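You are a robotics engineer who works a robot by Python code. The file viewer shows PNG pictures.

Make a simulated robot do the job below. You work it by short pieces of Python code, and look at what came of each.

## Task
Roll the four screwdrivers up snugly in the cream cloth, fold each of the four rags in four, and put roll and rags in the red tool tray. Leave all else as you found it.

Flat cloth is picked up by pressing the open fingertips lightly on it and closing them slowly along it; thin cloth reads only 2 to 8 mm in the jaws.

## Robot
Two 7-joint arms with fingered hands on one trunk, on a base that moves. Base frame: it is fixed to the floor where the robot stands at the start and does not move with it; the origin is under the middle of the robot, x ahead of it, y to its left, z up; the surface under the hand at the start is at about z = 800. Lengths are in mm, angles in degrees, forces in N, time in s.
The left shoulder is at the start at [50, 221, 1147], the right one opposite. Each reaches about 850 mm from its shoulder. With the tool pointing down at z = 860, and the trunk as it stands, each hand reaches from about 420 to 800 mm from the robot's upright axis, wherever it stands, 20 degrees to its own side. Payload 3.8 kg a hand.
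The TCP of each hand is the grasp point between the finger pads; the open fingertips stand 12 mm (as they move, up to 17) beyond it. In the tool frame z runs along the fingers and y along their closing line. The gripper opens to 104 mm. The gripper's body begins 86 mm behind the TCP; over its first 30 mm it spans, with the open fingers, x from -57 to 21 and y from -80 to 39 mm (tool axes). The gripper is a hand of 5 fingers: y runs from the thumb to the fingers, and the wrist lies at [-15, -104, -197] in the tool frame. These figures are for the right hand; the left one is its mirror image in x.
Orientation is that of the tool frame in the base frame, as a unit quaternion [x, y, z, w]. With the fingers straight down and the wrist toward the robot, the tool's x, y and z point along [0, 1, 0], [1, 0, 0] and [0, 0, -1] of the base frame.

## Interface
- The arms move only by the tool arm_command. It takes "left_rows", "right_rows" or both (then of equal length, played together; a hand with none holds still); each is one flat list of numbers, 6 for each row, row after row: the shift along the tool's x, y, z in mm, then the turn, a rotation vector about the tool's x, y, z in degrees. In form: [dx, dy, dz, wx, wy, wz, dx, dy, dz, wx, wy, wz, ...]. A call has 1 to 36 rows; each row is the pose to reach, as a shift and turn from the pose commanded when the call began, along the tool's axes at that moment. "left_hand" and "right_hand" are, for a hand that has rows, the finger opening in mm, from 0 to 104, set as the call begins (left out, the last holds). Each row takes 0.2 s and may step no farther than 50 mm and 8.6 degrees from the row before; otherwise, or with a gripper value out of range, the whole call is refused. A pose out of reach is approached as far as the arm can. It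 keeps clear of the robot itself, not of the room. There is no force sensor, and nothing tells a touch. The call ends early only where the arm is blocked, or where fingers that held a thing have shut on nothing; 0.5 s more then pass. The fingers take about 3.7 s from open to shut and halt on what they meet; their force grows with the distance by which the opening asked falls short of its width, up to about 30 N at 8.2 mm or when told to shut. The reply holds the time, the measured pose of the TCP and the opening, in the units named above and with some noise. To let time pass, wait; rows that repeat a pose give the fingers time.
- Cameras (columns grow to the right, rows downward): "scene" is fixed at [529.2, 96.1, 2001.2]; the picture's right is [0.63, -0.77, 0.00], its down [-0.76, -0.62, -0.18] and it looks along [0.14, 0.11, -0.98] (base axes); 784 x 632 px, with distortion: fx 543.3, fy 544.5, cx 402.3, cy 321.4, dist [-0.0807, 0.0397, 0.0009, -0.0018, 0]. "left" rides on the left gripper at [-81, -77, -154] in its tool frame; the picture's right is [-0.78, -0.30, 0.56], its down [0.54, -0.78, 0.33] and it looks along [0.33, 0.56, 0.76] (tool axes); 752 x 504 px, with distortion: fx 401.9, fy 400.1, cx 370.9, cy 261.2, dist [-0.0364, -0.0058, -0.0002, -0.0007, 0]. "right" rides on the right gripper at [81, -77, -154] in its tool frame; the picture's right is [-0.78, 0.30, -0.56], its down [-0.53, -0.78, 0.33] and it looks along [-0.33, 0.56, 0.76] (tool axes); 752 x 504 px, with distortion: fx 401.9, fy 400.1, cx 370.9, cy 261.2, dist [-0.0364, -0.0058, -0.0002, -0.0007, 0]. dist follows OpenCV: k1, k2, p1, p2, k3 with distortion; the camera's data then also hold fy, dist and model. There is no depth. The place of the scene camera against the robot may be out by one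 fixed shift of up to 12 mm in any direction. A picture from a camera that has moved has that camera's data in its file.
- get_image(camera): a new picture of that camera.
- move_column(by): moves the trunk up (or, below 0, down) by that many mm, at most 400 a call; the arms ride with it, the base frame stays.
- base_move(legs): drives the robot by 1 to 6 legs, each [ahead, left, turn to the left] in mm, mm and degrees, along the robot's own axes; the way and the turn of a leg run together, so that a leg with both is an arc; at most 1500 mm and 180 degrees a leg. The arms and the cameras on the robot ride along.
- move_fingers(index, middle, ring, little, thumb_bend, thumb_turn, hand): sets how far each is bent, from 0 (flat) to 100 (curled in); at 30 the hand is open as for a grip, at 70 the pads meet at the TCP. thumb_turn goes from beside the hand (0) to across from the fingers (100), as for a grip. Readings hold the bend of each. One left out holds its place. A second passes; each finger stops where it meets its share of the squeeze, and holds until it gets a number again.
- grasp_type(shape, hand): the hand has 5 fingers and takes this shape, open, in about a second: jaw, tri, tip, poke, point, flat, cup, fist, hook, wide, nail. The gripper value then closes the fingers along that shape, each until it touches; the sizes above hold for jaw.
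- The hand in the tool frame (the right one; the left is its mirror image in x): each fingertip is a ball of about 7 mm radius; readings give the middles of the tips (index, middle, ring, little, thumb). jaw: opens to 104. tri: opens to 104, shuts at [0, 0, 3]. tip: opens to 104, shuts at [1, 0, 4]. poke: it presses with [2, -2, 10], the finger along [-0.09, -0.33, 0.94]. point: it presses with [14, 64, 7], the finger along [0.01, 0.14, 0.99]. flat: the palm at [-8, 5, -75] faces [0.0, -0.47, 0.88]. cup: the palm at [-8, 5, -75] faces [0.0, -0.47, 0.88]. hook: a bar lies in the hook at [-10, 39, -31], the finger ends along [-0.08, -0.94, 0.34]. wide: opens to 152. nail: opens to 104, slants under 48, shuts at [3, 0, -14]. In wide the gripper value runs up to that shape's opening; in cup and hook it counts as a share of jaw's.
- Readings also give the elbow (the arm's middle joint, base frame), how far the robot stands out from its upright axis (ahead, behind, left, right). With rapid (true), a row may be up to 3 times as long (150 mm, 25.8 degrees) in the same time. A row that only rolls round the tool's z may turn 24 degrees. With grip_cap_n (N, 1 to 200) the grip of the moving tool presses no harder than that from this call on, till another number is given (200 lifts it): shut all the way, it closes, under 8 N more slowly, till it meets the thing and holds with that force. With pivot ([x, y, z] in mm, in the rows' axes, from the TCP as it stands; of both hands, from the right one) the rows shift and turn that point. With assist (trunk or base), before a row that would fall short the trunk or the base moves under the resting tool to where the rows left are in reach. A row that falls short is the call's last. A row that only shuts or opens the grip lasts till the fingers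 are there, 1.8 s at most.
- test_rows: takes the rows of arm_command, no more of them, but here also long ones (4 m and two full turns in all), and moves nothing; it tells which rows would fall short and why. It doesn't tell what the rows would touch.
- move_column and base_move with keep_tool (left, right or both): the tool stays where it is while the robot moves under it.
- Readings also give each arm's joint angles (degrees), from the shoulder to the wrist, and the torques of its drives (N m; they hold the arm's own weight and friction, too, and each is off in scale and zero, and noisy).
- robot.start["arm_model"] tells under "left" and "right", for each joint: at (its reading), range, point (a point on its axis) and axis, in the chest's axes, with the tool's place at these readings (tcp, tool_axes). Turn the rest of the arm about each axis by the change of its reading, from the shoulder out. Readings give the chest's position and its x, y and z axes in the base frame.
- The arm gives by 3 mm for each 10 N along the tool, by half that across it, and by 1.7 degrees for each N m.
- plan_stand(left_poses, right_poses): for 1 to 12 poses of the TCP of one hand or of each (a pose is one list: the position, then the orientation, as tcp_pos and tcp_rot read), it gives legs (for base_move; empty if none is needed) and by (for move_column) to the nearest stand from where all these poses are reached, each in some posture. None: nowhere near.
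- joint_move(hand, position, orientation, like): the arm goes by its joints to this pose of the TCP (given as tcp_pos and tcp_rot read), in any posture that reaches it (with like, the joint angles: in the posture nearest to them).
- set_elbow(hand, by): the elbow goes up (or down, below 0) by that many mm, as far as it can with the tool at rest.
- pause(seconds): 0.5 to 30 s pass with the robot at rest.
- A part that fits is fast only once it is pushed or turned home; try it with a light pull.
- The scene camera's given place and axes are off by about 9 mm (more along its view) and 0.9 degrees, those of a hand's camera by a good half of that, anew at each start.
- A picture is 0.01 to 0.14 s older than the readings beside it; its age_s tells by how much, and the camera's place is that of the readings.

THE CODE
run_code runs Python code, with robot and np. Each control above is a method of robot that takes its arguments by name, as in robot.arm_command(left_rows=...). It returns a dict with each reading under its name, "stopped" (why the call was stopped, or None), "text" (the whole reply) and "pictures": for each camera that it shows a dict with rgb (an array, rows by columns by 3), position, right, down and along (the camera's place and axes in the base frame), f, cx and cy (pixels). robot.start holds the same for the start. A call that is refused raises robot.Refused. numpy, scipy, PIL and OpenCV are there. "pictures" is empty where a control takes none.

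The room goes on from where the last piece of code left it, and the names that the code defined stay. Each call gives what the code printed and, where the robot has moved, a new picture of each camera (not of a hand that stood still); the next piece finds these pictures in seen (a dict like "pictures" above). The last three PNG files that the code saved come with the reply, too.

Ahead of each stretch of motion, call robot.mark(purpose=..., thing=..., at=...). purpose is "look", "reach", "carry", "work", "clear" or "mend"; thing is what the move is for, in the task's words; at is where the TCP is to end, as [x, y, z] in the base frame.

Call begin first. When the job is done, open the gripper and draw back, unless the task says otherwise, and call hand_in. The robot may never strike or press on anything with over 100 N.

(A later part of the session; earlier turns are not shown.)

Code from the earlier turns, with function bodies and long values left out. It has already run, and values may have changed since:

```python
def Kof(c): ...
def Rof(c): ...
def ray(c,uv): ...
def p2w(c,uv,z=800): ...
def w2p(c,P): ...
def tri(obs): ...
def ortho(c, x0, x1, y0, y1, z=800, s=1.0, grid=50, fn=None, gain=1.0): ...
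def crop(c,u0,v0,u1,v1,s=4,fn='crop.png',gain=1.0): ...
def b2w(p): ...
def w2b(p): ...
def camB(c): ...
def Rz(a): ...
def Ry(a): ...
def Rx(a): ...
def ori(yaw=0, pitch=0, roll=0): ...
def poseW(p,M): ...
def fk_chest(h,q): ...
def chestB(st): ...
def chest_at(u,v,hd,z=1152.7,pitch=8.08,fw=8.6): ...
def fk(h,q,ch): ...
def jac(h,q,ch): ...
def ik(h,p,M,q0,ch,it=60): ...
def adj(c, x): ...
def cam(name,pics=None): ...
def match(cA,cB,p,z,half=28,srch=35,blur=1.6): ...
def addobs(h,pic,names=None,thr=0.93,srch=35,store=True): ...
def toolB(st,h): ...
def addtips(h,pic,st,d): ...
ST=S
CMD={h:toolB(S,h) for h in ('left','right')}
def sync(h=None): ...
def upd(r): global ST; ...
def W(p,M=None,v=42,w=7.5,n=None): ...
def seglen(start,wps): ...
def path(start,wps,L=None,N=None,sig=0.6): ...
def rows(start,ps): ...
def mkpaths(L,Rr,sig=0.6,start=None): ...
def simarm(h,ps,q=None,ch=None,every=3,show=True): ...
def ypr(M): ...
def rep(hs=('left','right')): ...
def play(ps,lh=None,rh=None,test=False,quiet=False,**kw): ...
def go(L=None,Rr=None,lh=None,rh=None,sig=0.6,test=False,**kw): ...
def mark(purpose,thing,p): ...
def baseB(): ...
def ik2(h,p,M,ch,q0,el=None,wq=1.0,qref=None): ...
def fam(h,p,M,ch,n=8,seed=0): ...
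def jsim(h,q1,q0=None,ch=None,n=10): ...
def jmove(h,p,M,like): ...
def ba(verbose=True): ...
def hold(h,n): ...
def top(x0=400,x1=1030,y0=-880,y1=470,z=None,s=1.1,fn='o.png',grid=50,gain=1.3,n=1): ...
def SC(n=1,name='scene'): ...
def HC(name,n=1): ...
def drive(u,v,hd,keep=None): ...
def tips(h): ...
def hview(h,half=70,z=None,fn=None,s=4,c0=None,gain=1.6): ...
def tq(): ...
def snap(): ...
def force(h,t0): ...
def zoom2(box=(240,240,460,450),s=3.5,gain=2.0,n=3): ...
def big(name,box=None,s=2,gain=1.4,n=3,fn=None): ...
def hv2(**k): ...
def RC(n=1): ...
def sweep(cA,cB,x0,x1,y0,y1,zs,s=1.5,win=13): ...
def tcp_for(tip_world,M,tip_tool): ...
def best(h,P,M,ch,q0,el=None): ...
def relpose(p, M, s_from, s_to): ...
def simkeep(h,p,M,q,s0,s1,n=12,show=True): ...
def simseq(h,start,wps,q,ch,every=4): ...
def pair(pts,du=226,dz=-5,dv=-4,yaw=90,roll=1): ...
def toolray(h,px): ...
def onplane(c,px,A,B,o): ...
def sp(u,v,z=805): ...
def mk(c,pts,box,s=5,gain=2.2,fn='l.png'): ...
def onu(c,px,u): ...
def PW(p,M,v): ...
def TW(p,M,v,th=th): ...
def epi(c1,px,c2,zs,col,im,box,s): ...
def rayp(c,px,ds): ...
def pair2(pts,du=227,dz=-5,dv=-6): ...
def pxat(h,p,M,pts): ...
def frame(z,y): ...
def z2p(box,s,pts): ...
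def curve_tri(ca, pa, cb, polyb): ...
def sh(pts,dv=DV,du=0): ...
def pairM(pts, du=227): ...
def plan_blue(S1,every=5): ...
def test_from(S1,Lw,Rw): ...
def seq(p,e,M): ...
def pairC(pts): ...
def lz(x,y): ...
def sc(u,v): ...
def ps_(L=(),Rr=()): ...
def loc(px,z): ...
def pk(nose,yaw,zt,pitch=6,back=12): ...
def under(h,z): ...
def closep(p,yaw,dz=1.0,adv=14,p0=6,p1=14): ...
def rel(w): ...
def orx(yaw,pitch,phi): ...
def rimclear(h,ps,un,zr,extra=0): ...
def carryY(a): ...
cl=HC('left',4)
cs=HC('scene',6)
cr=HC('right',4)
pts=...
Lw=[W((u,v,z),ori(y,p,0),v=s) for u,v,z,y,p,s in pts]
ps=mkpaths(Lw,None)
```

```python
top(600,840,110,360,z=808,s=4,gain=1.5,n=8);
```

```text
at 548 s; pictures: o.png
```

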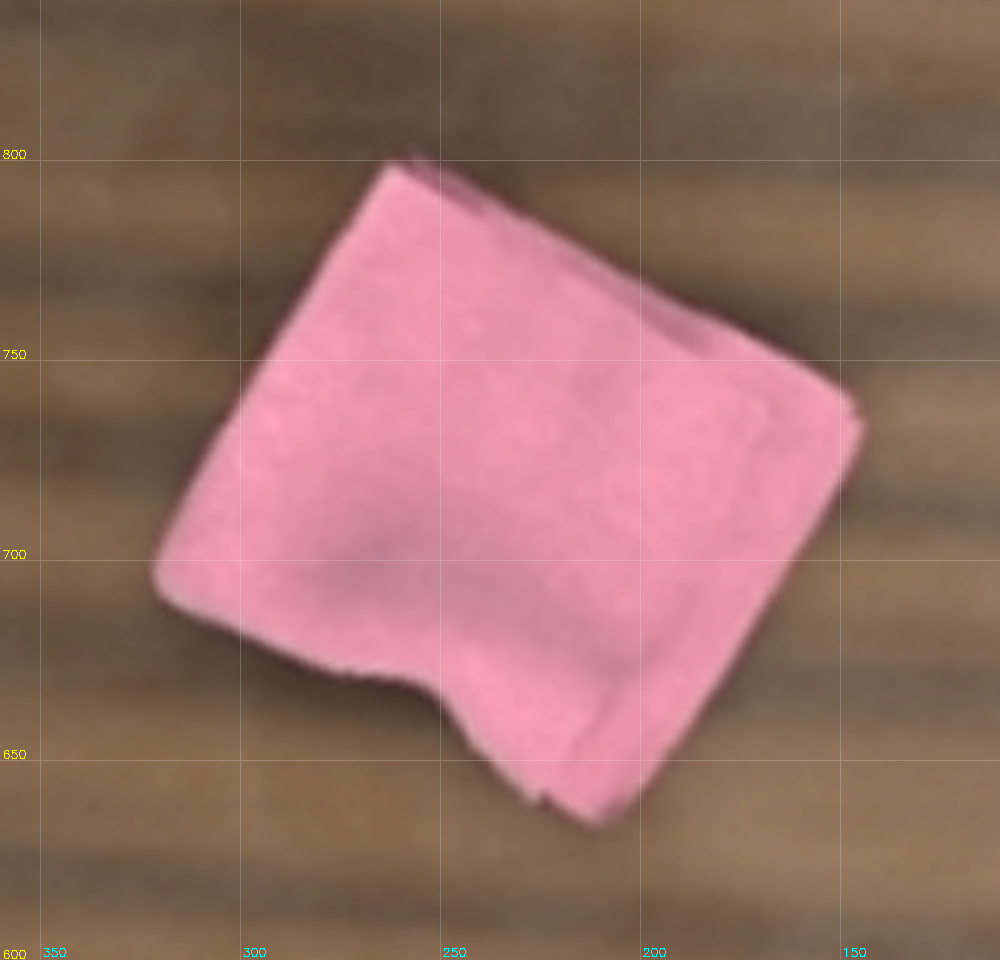

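```python
pP,MP=pk((667,263),-29,805.5)
Lw=[W((862,-476,843.5),ori(-3,30,0),n=1.5),W((856,-476,847),ori(-3,29,0),n=2.5),W((848,-476,850),ori(-3,28,0),n=3),W((840,-474,880),ori(-6,28,0),n=2),W((830,-420,925),ori(-16,28,0),v=36),W((790,-180,935),ori(-30,22,0),v=46),W((735,90,920),ori(-30,13,0),v=46),W((690,235,885),ori(-29,8,0),v=42),W(pP+[0,0,38],MP,v=24)]
ps=mkpaths(Lw,None); simarm('left',ps['left']); print(rimclear('left',ps['left'][:12],731,855,18)); play(ps,test=True)
```

```text
left 0 [ 863.2 -476.   842.6] q [ 55.  19. -63.  84. -16. -74.  79.] err 0.0 0.0 elb [ 562. -142.  962.] wr [ 675. -451.  961.]
left 3 [ 857.2 -476.   846.2] q [ 54.  19. -63.  85. -15. -75.  78.] err 0.0 0.0 elb [ 562. -140.  962.] wr [ 671. -451.  967.]
left 6 [ 849.4 -475.9  850.3] q [ 54.  19. -63.  87. -14. -77.  77.] err 0.0 0.0 elb [ 562. -138.  962.] wr [ 665. -451.  975.]
left 9 [ 837.7 -460.   890.5] q [ 55.  26. -60.  99.  -8. -77.  71.] err 0.0 0.0 elb [ 568. -104.  971.] wr [ 657. -418. 1016.]
left 12 [ 819.1 -354.8  927.7] q [ 49.  54. -52. 120.  10. -65.  64.] err 0.0 0.0 elb [ 543.   28. 1016.] wr [ 654. -280. 1058.]
left 15 [ 796.6 -219.8  933.3] q [ 40.  91. -46. 129.  28. -34.  65.] err 0.0 0.0 elb [ 460.  133. 1145.] wr [ 650. -127. 1074.]
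left 18 [770.7 -85.5 929.7] q [ 37. 118. -56. 125.  34.  -3.  66.] err 0.0 0.0 elb [ 389.  134. 1258.] wr [ 637.    9. 1083.]
left 21 [743.4  48.5 922.2] q [ 30. 129. -66. 112.  32.  23.  68.] err 0.0 0.0 elb [ 374.  113. 1304.] wr [ 621.  136. 1087.]
left 24 [710.  170.4 900.6] q [ 26. 126. -76.  93.  28.  40.  67.] err 0.0 0.0 elb [ 385.  119. 1291.] wr [ 597.  251. 1076.]
left 27 [681.9 250.  860.1] q [ 25. 116. -84.  75.  27.  50.  66.] err 0.0 0.0 elb [ 404.  134. 1249.] wr [ 579.  324. 1044.]
left 28 [678.3 256.8 848.9] q [ 25. 115. -85.  73.  27.  51.  65.] err 0.0 0.0 elb [ 407.  137. 1240.] wr [ 577.  330. 1034.]
[33. 33. 34. 35. 35. 34. 34. 36. 45. 59. 73. 82.]
29 rows: every row is in reach
left fingertips at the last pose, as now bent (base frame): [[509.0, 516.0, 846.0], [509.0, 534.0, 844.0], [506.0, 549.0, 849.0], [508.0, 564.0, 861.0], [495.0, 523.0, 845.0]]
at 548 s; pictures: scene
```

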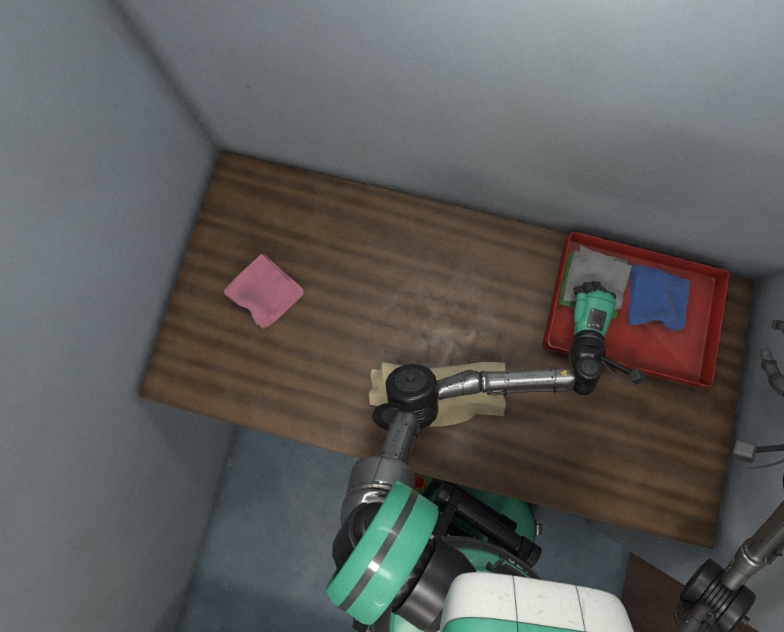

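```python
mark('reach','pink rag',pP+[0,0,38])
play(ps,lh=36)
cl=HC('left',4); cs=HC('scene',6)
ortho(cs,700,1030,-820,-370,z=815,s=2.6,gain=1.6,fn='o.png')
mk(cl,under('left',802),(220,100,622,484),s=2.6,gain=1.7,fn='l.png');
```

```text
left p [678.  257.  848.6] dev [-0.2  0.2 -0.3] ypr [-28.8   6.1  -0.1] w 37.5 elb [ 407.  137. 1240.] q [ 25. 115. -85.  73.  28.  51.  65.]
t 554.7 base [ 213.  -323.1] -20.0 chest [ 224.  -327.3 1153.3] stopped None
at 555 s; pictures: scene, left, o.png, l.png
```

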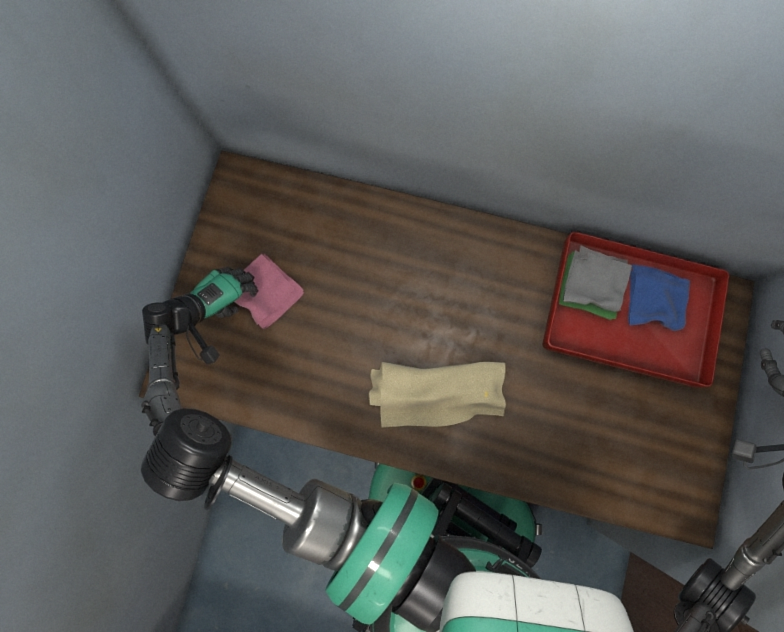

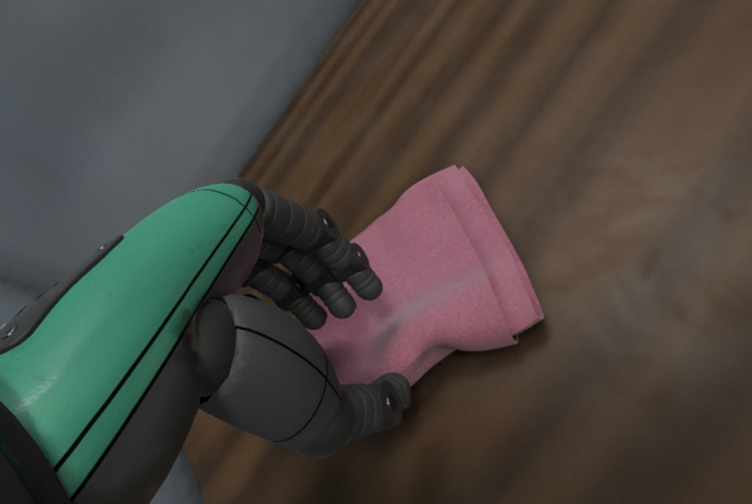

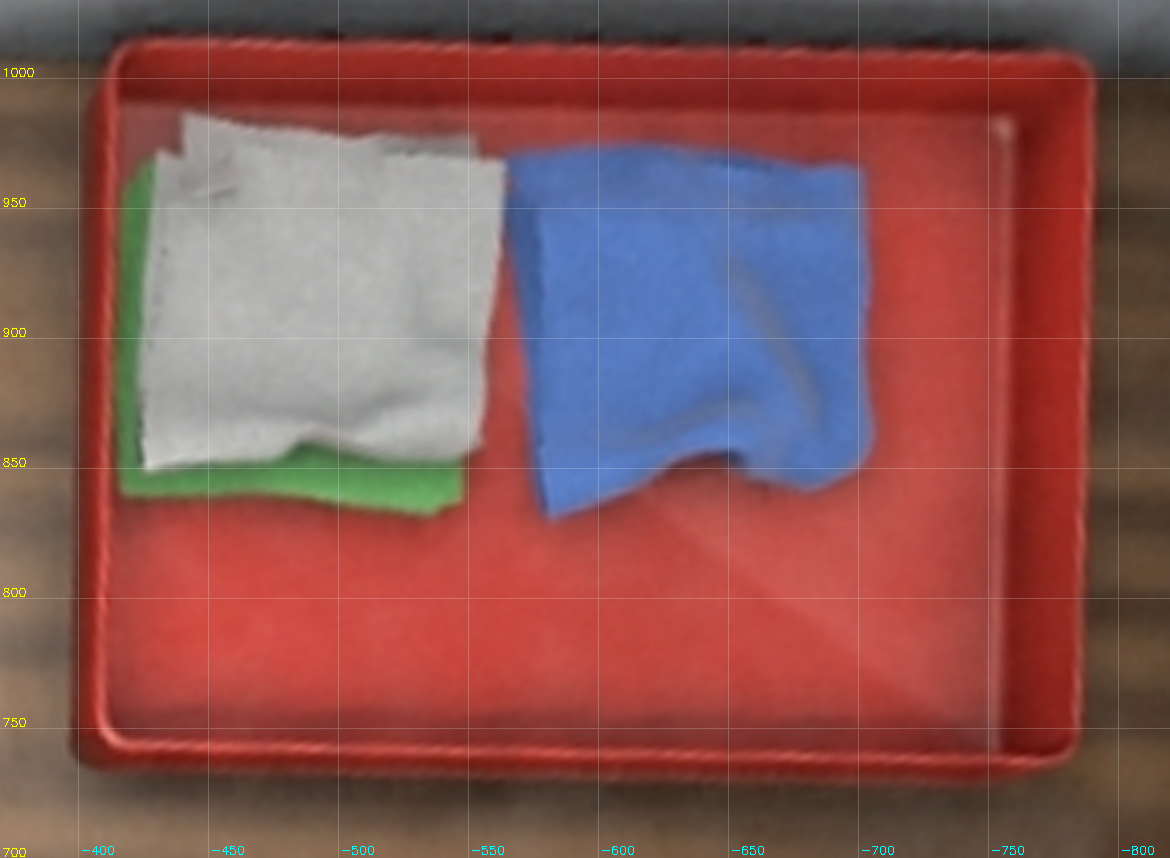

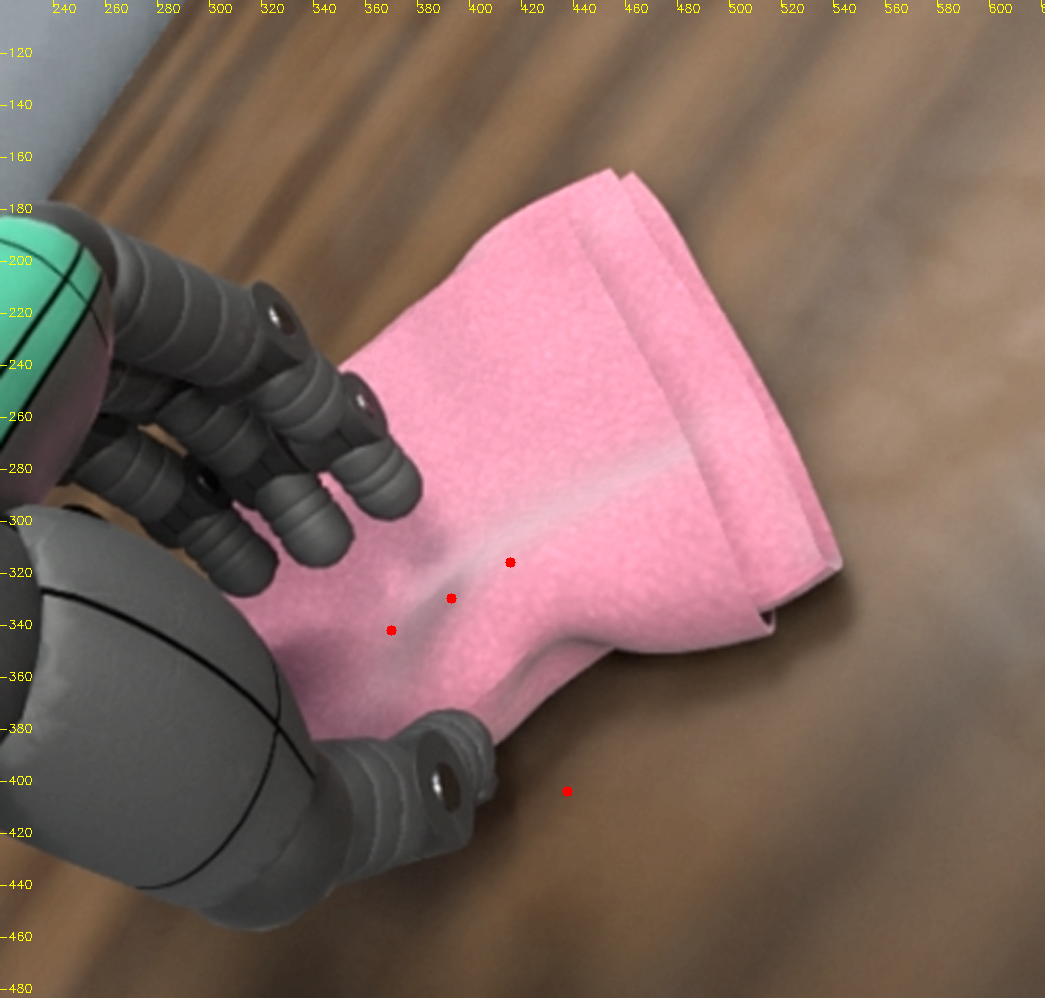

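```python
P=p2w(cl,np.array([(410,386),(430,368),(455,350),(517,343),(543,318)],float),806); print(P)
pP,MP=pk((668,262),-29,805.5)
t0=snap(); mark('reach','pink rag',pP)
go([W(pP+[0,0,12],MP,v=18),W(pP,MP,v=7)])
print(force('left',t0),tips('left'))
```

```text
[[672.1 271.4 806. ]
 [668.3 257.3 806. ]
 [662.4 242.1 806. ]
 [638.  222.2 806. ]
 [634.5 206.  806. ]]
left p [679.1 255.8 813.7] dev [-0.1  0.   2.8] ypr [-28.8   6.    0. ] w 38.0 elb [ 415.  142. 1215.] q [ 26. 110. -86.  70.  29.  49.  62.]
t 555.9 base [ 213.  -323.1] -20.0 chest [ 223.  -328.1 1153.3] stopped None
[-0.8  0.6  4.7] [[698.2 238.8 813.3]
 [706.3 253.2 813.1]
 [715.2 267.9 815.8]
 [722.5 281.  829.5]
 [656.7 268.1 807.9]]
at 556 s; pictures: scene, left
```

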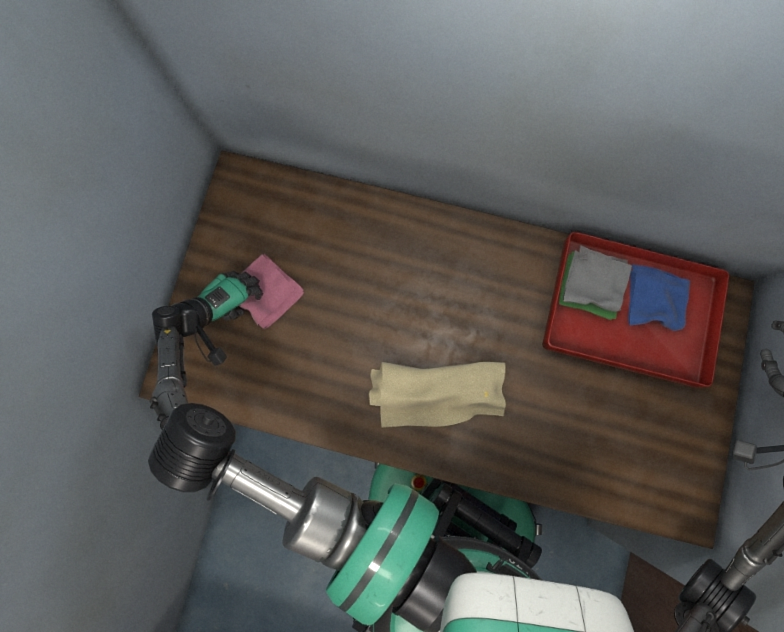

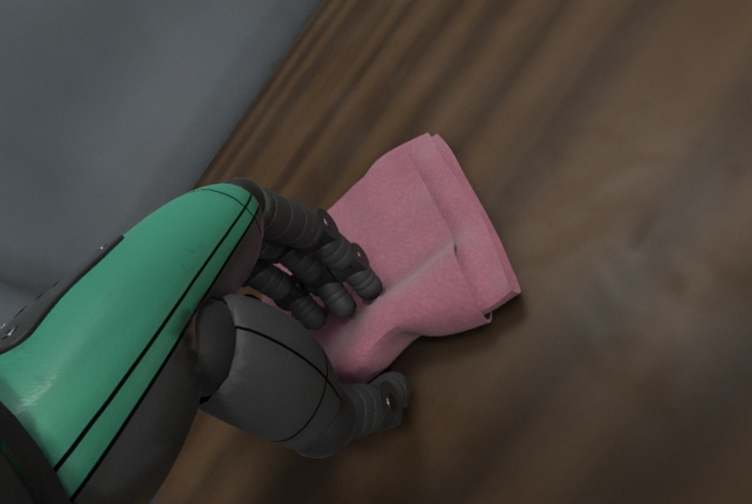

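```python
go(closep(pP,-29,0.8,adv=13),lh=0,sig=0.3,grip_cap_n=20)
print(force('left',t0)); big('left',box=(220,100,580,480),s=2.6,gain=1.7,fn='l.png')
pl,Ml=CMD['left']; nP=np.array([np.cos(np.radians(-29)),np.sin(np.radians(-29)),0])
def carryP(a):
    return [W(pl+6*nP+[0,0,30],ori(-29,15,0),v=18),W(pl+40*nP+[0,0,100],ori(-29,18,0),v=28),W((765,150,965),ori(-29,22+a/2,0),v=36),W((820,-10,978),ori(-29,24+a,0),v=46),W((865,-190,990),ori(-28,30+a,0),v=46),W((905,-420,992),ori(-26,42+a/3,0),v=46),W((925,-570,980),ori(-25,48,0),v=38),W((932,-610,968),ori(-25,49,0),v=22)]
layP=[W((u,v,z),ori(y,p,0),v=s) for u,v,z,y,p,s in [(963,-611,945,-25,49,18),(965,-612,922,-25,49,12),(928,-616,903,-18,45,20),(892,-620,870,-10,37,20),(872,-622,840,-6,30,14)]]
for a in (-6,-3,0,3,6,9):
    ps=mkpaths(carryP(a),None); q=np.array(ST['left_joint angles']); Q=[]
    for p,M in ps['left']:
        q,ep,er,pts=ik('left',p,M,q,chestB(ST)); Q.append(q)
    print(a,len(Q),q.round(),round(ep,1),pts[3].round(),'max step',np.abs(np.diff(Q,axis=0)).max(0).round())
```

```text
left p [689.6 250.2 815.3] dev [-1.1  0.8  4.8] ypr [-28.7  13.9   0.2] w 0.0 elb [ 412.  145. 1202.] q [ 31. 107. -92.  68.  38.  54.  56.]
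t 558.2 base [ 213.  -323.1] -20.0 chest [ 222.6 -328.2 1153.3] stopped None
[-3.5  1.5  8.7]
-6 28 [-62. 142.  55.  98.  -6. -34. 123.] 135.6 [ 612.  -65. 1215.] max step [16.  7. 19.  6.  9.  8. 10.]
-3 28 [-64. 142.  56.  98.  -7. -34. 122.] 135.4 [ 613.  -63. 1210.] max step [25.  8. 26.  6. 11.  9. 14.]
0 28 [ 57.  -3. -38.  61. -37. -34.  61.] 0.0 [ 543. -245.  974.] max step [ 8. 22. 14.  8.  9. 15. 16.]
3 28 [ 66.   6. -59.  61. -28. -40.  77.] 0.0 [ 578. -219. 1008.] max step [5. 9. 4. 8. 6. 9. 3.]
6 28 [ 81.  10. -85.  61. -16. -45.  96.] 0.0 [ 606. -208. 1065.] max step [16.  8. 12.  8. 12. 10. 11.]
9 28 [  98.    7. -116.   61.   -2.  -48.  117.] 0.0 [ 614. -225. 1136.] max step [29.  9. 21.  8. 19. 12. 21.]
at 558 s; pictures: scene, left, l.png
```

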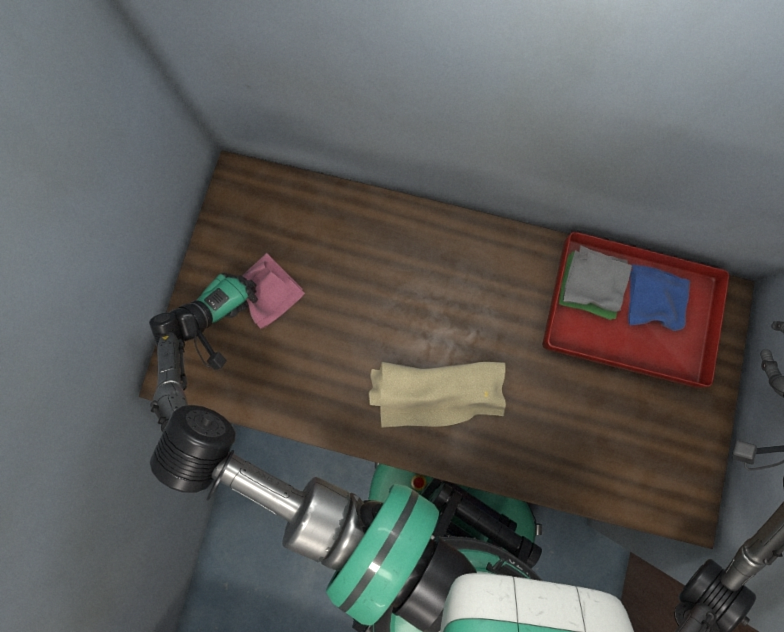

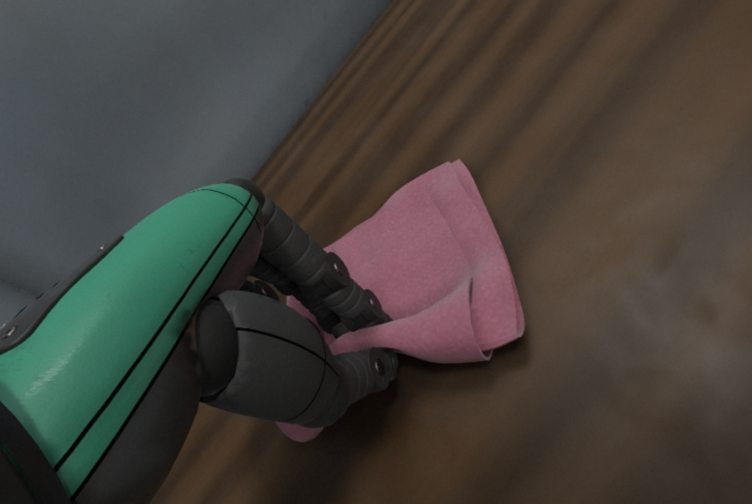

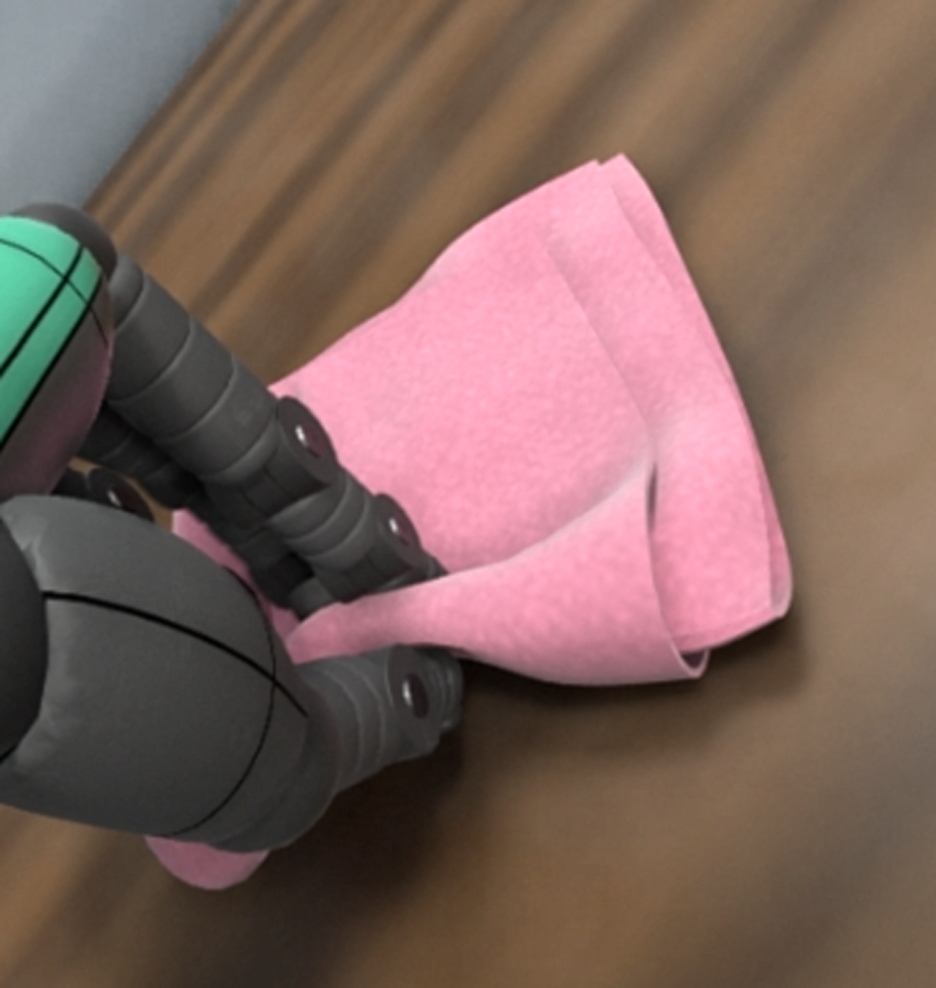

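```python
Lw=carryP(3.5); ps=mkpaths(Lw,None)
txt=robot.test_rows(left_rows=rows(CMD['left'],ps['left']+[(w['p'],w['M']) for w in layP]))['text'].split('\n')[0]; print(txt)
assert 'every row' in txt
mark('carry','pink rag',Lw[-1]['p'])
play(ps)
cl=HC('left',4); cs=HC('scene',6); cr=HC('right',4)
mk(cs,[],(615,225,735,345),s=8,gain=1.8,fn='s.png'); big('left',s=1.5,gain=2.2,fn='l.png'); mk(cr,[],(0,200,400,504),s=2.8,gain=2.2,fn='r.png');
```

```text
every row is in reach
left p [ 931.2 -609.9  968.8] dev [-0.8  0.1  0.8] ypr [-25.   49.1  -0.1] w 0.0 elb [ 585. -213. 1015.] q [ 68.   7. -63.  61. -26. -42.  80.]
t 564.3 base [ 213.  -323.1] -20.0 chest [ 223.8 -327.4 1153.4] stopped None
at 565 s; pictures: scene, left, s.png, l.png, r.png
```

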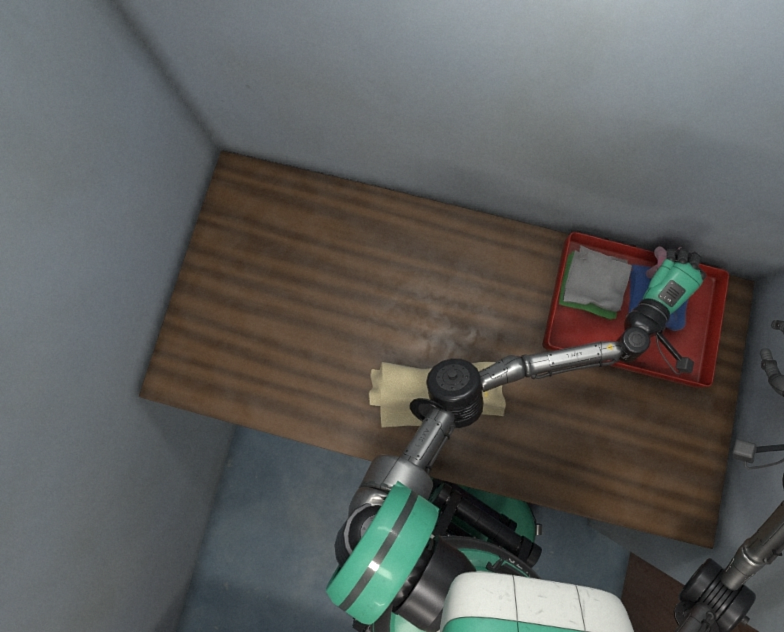

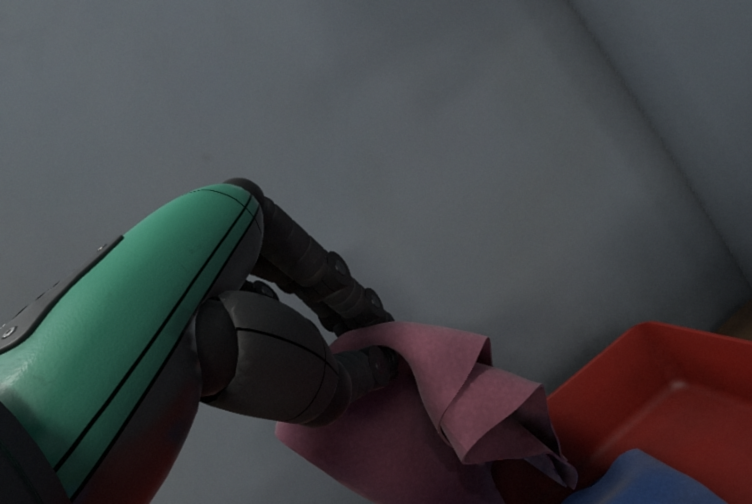

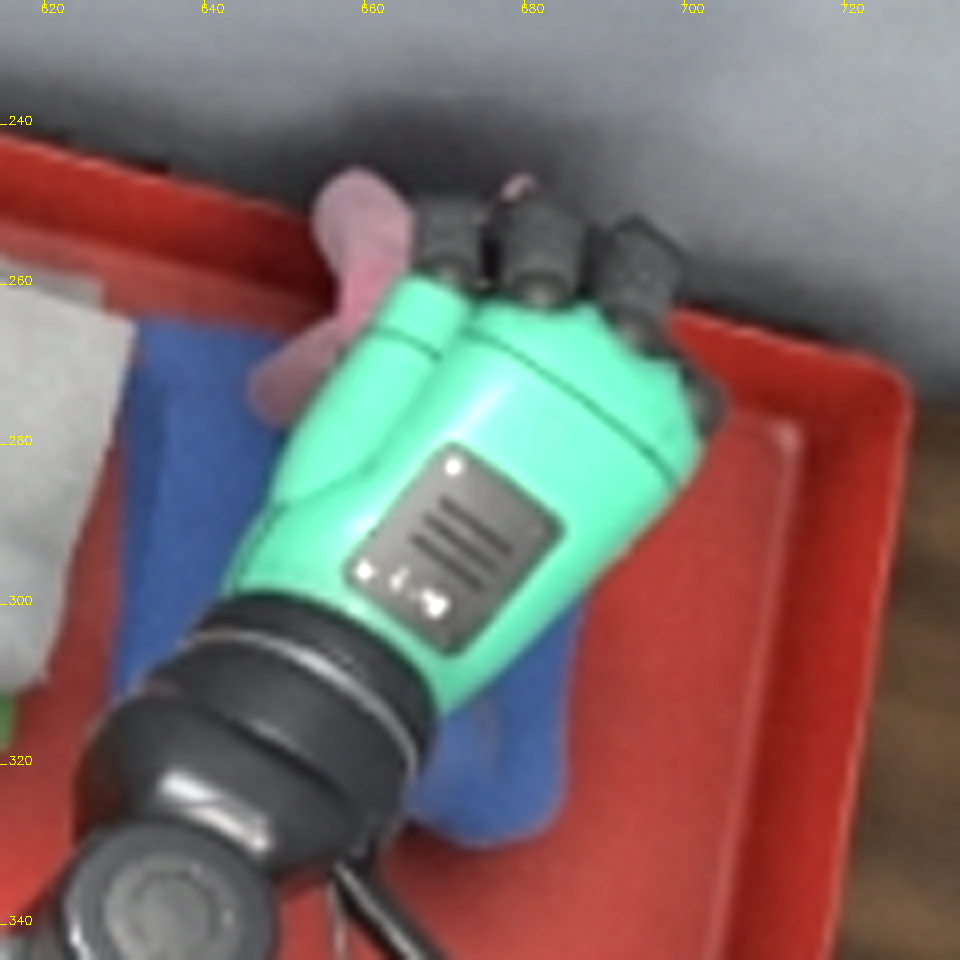

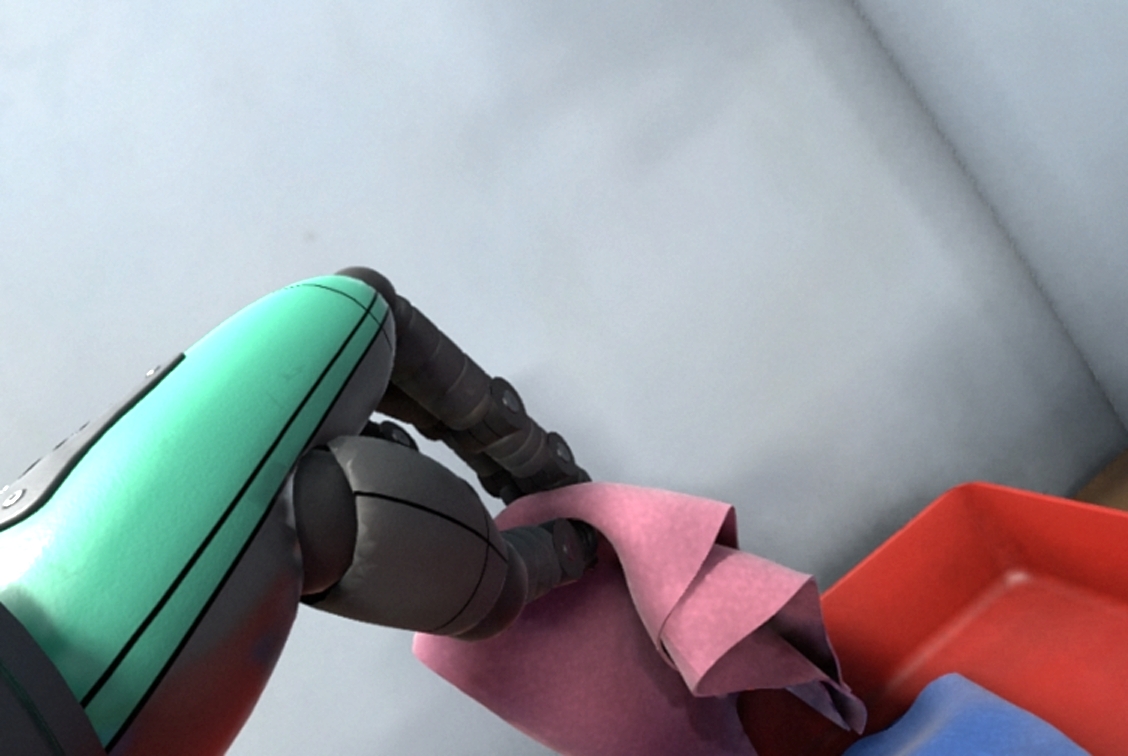

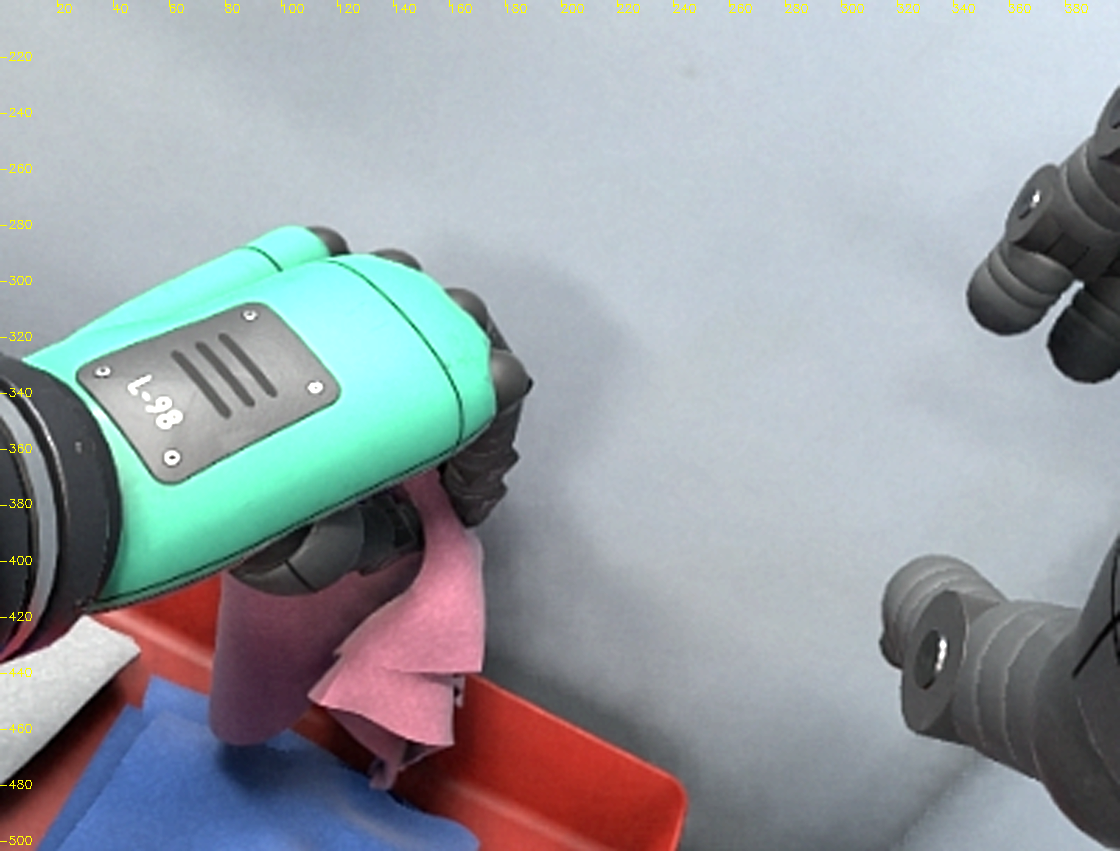

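```python
for nm,a,b_ in [('fold R',(464,462),(110,448)),('low R',(574,487),(137,481)),('mid',(542,384),(161,465)),('outer',(489,337),(171,439))]:
    print(nm,tri([(cl,np.array(a,float)),(cr,np.array(b_,float))]))
print(tri([(cs,np.array((647,275.))),(cr,np.array((80,463.)))]))
mk(cl,[],(260,280,620,504),s=3.4,gain=2.6,fn='l.png');
```

```text
fold R (array([ 867.2, -608.9,  933.6]), [array([-2. ,  1.8]), array([1.1, 0.4])])
low R (array([ 915.2, -643.9,  856.3]), [array([ 4.2, -1.5]), array([-1.4, -1.6])])
mid (array([ 876.4, -647.7,  931.1]), [array([ 2.6, -0.8]), array([-0.6, -0.9])])
outer (array([ 880.5, -642.6,  954.7]), [array([ 0.8, -0.4]), array([-0.3, -0.3])])
(array([ 947. , -597.2,  814. ]), [array([-3.1,  2.1]), array([ 9., -4.])])
at 565 s; pictures: l.png
```

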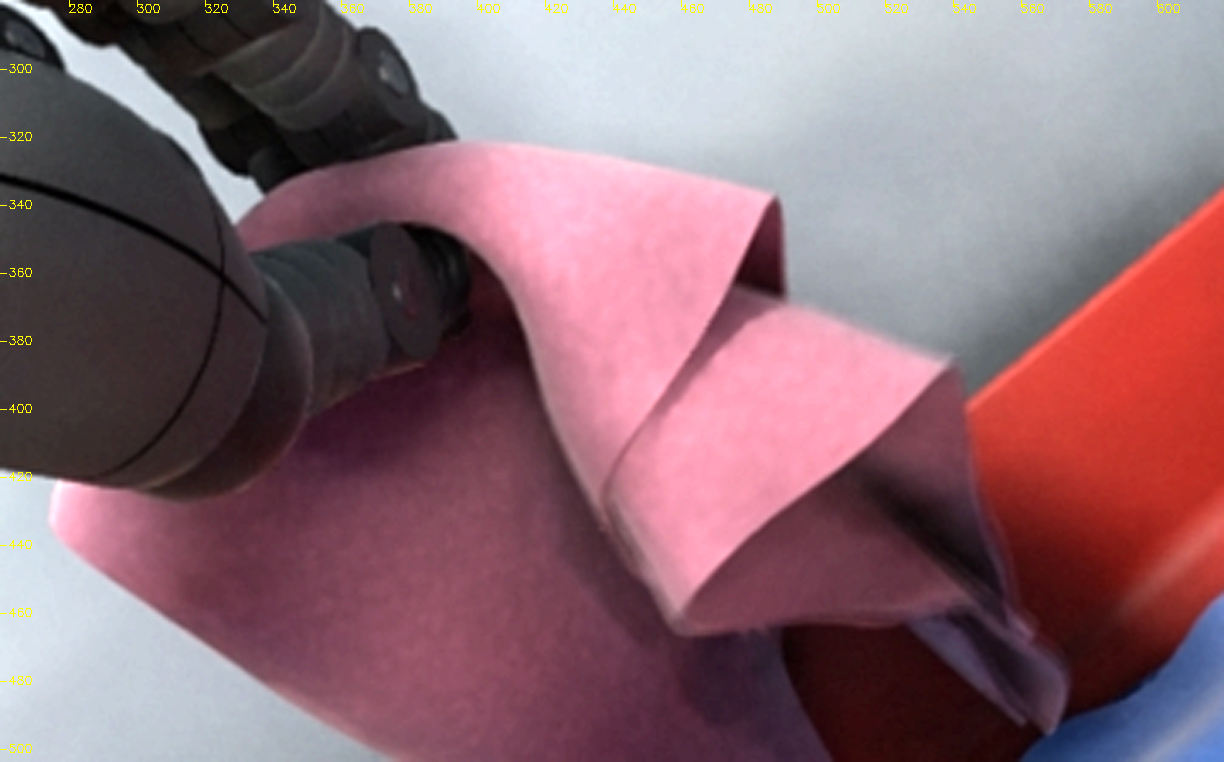

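```python
layP=[W((u,v,z),orx(y,p,f),v=s,w=5) for u,v,z,y,p,f,s in [(966,-604,948,-22,47,-12,18),(968,-604,927,-21,46,-14,12),(925,-607,908,-9,42,-16,18),(884,-610,877,1,35,-16,18),(858,-612,846,4,28,-12,13)]]
ps=mkpaths(layP,None); simarm('left',ps['left'],every=2); print(rimclear('left',ps['left'],731,855)); play(ps,test=True)
```

```text
left 0 [ 940.  -608.6  963.3] q [ 68.   6. -62.  58. -29. -40.  84.] err 0.0 0.0 elb [ 582. -219. 1014.] wr [ 749. -503. 1011.]
left 2 [ 963.6 -604.5  946.2] q [ 67.   2. -59.  48. -41. -35. 101.] err 0.0 0.0 elb [ 575. -236. 1012.] wr [ 770. -500.  985.]
left 4 [ 961.2 -604.5  925.4] q [ 66.  -0. -58.  44. -44. -36. 106.] err 0.0 0.0 elb [ 568. -246. 1008.] wr [ 764. -507.  967.]
left 6 [ 931.3 -606.6  910.4] q [ 63.  -3. -57.  49. -39. -49. 100.] err 0.0 0.0 elb [ 555. -255.  995.] wr [ 728. -534.  968.]
left 8 [ 902.4 -608.7  890.9] q [ 61.  -7. -55.  50. -36. -58.  97.] err 0.0 0.0 elb [ 541. -269.  988.] wr [ 700. -557.  970.]
left 10 [ 878.6 -610.4  870.3] q [ 60. -10. -53.  50. -33. -64.  94.] err 0.0 0.0 elb [ 531. -281.  986.] wr [ 682. -573.  971.]
left 12 [ 862.6 -611.6  851.5] q [ 59. -12. -53.  48. -30. -67.  91.] err 0.0 0.0 elb [ 525. -289.  986.] wr [ 675. -582.  969.]
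left 13 [ 858. -612.  846.] q [ 59. -12. -52.  48. -30. -67.  90.] err 0.1 0.0 elb [ 523. -291.  986.] wr [ 672. -584.  968.]
[109.  98.  88.  78.  69.  65.  65.  67.  63.  57.  52.  44.  37.  33.]
14 rows: every row is in reach
left fingertips at the last pose, as now bent (base frame): [[1043.0, -192.0, 845.0], [1036.0, -179.0, 842.0], [1023.0, -164.0, 841.0], [1011.0, -151.0, 850.0], [1028.0, -194.0, 838.0]]
at 565 s; pictures: scene
```

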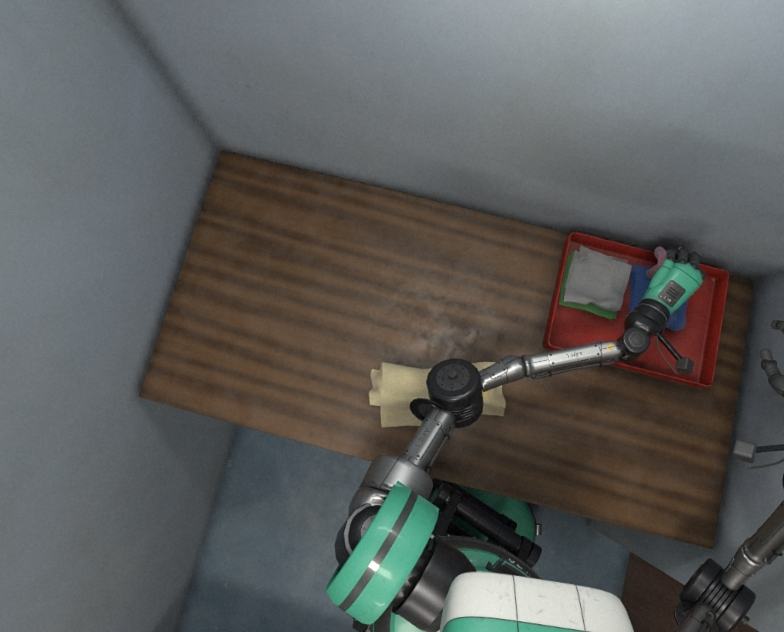

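```python
mark('carry','pink rag',layP[-1]['p'])
play(ps)
top(700,1030,-820,-370,z=820,s=2.6,gain=1.6,n=4); big('left',s=1.6,gain=2.0,fn='l.png'); big('right',box=(0,300,300,504),s=3.5,gain=2.2,fn='r.png')
```

```text
left p [ 857.4 -612.2  846.8] dev [-0.6 -0.2  0.8] ypr [ 10.   26.7 -13.6] w 0.0 elb [ 557. -279. 1024.] q [ 71.  -6. -78.  48.  -6. -71. 102.]
t 568.3 base [ 213.  -323.1] -20.0 chest [ 223.4 -327.5 1154.2] stopped None
at 568 s; pictures: scene, left, o.png, l.png, r.png
```

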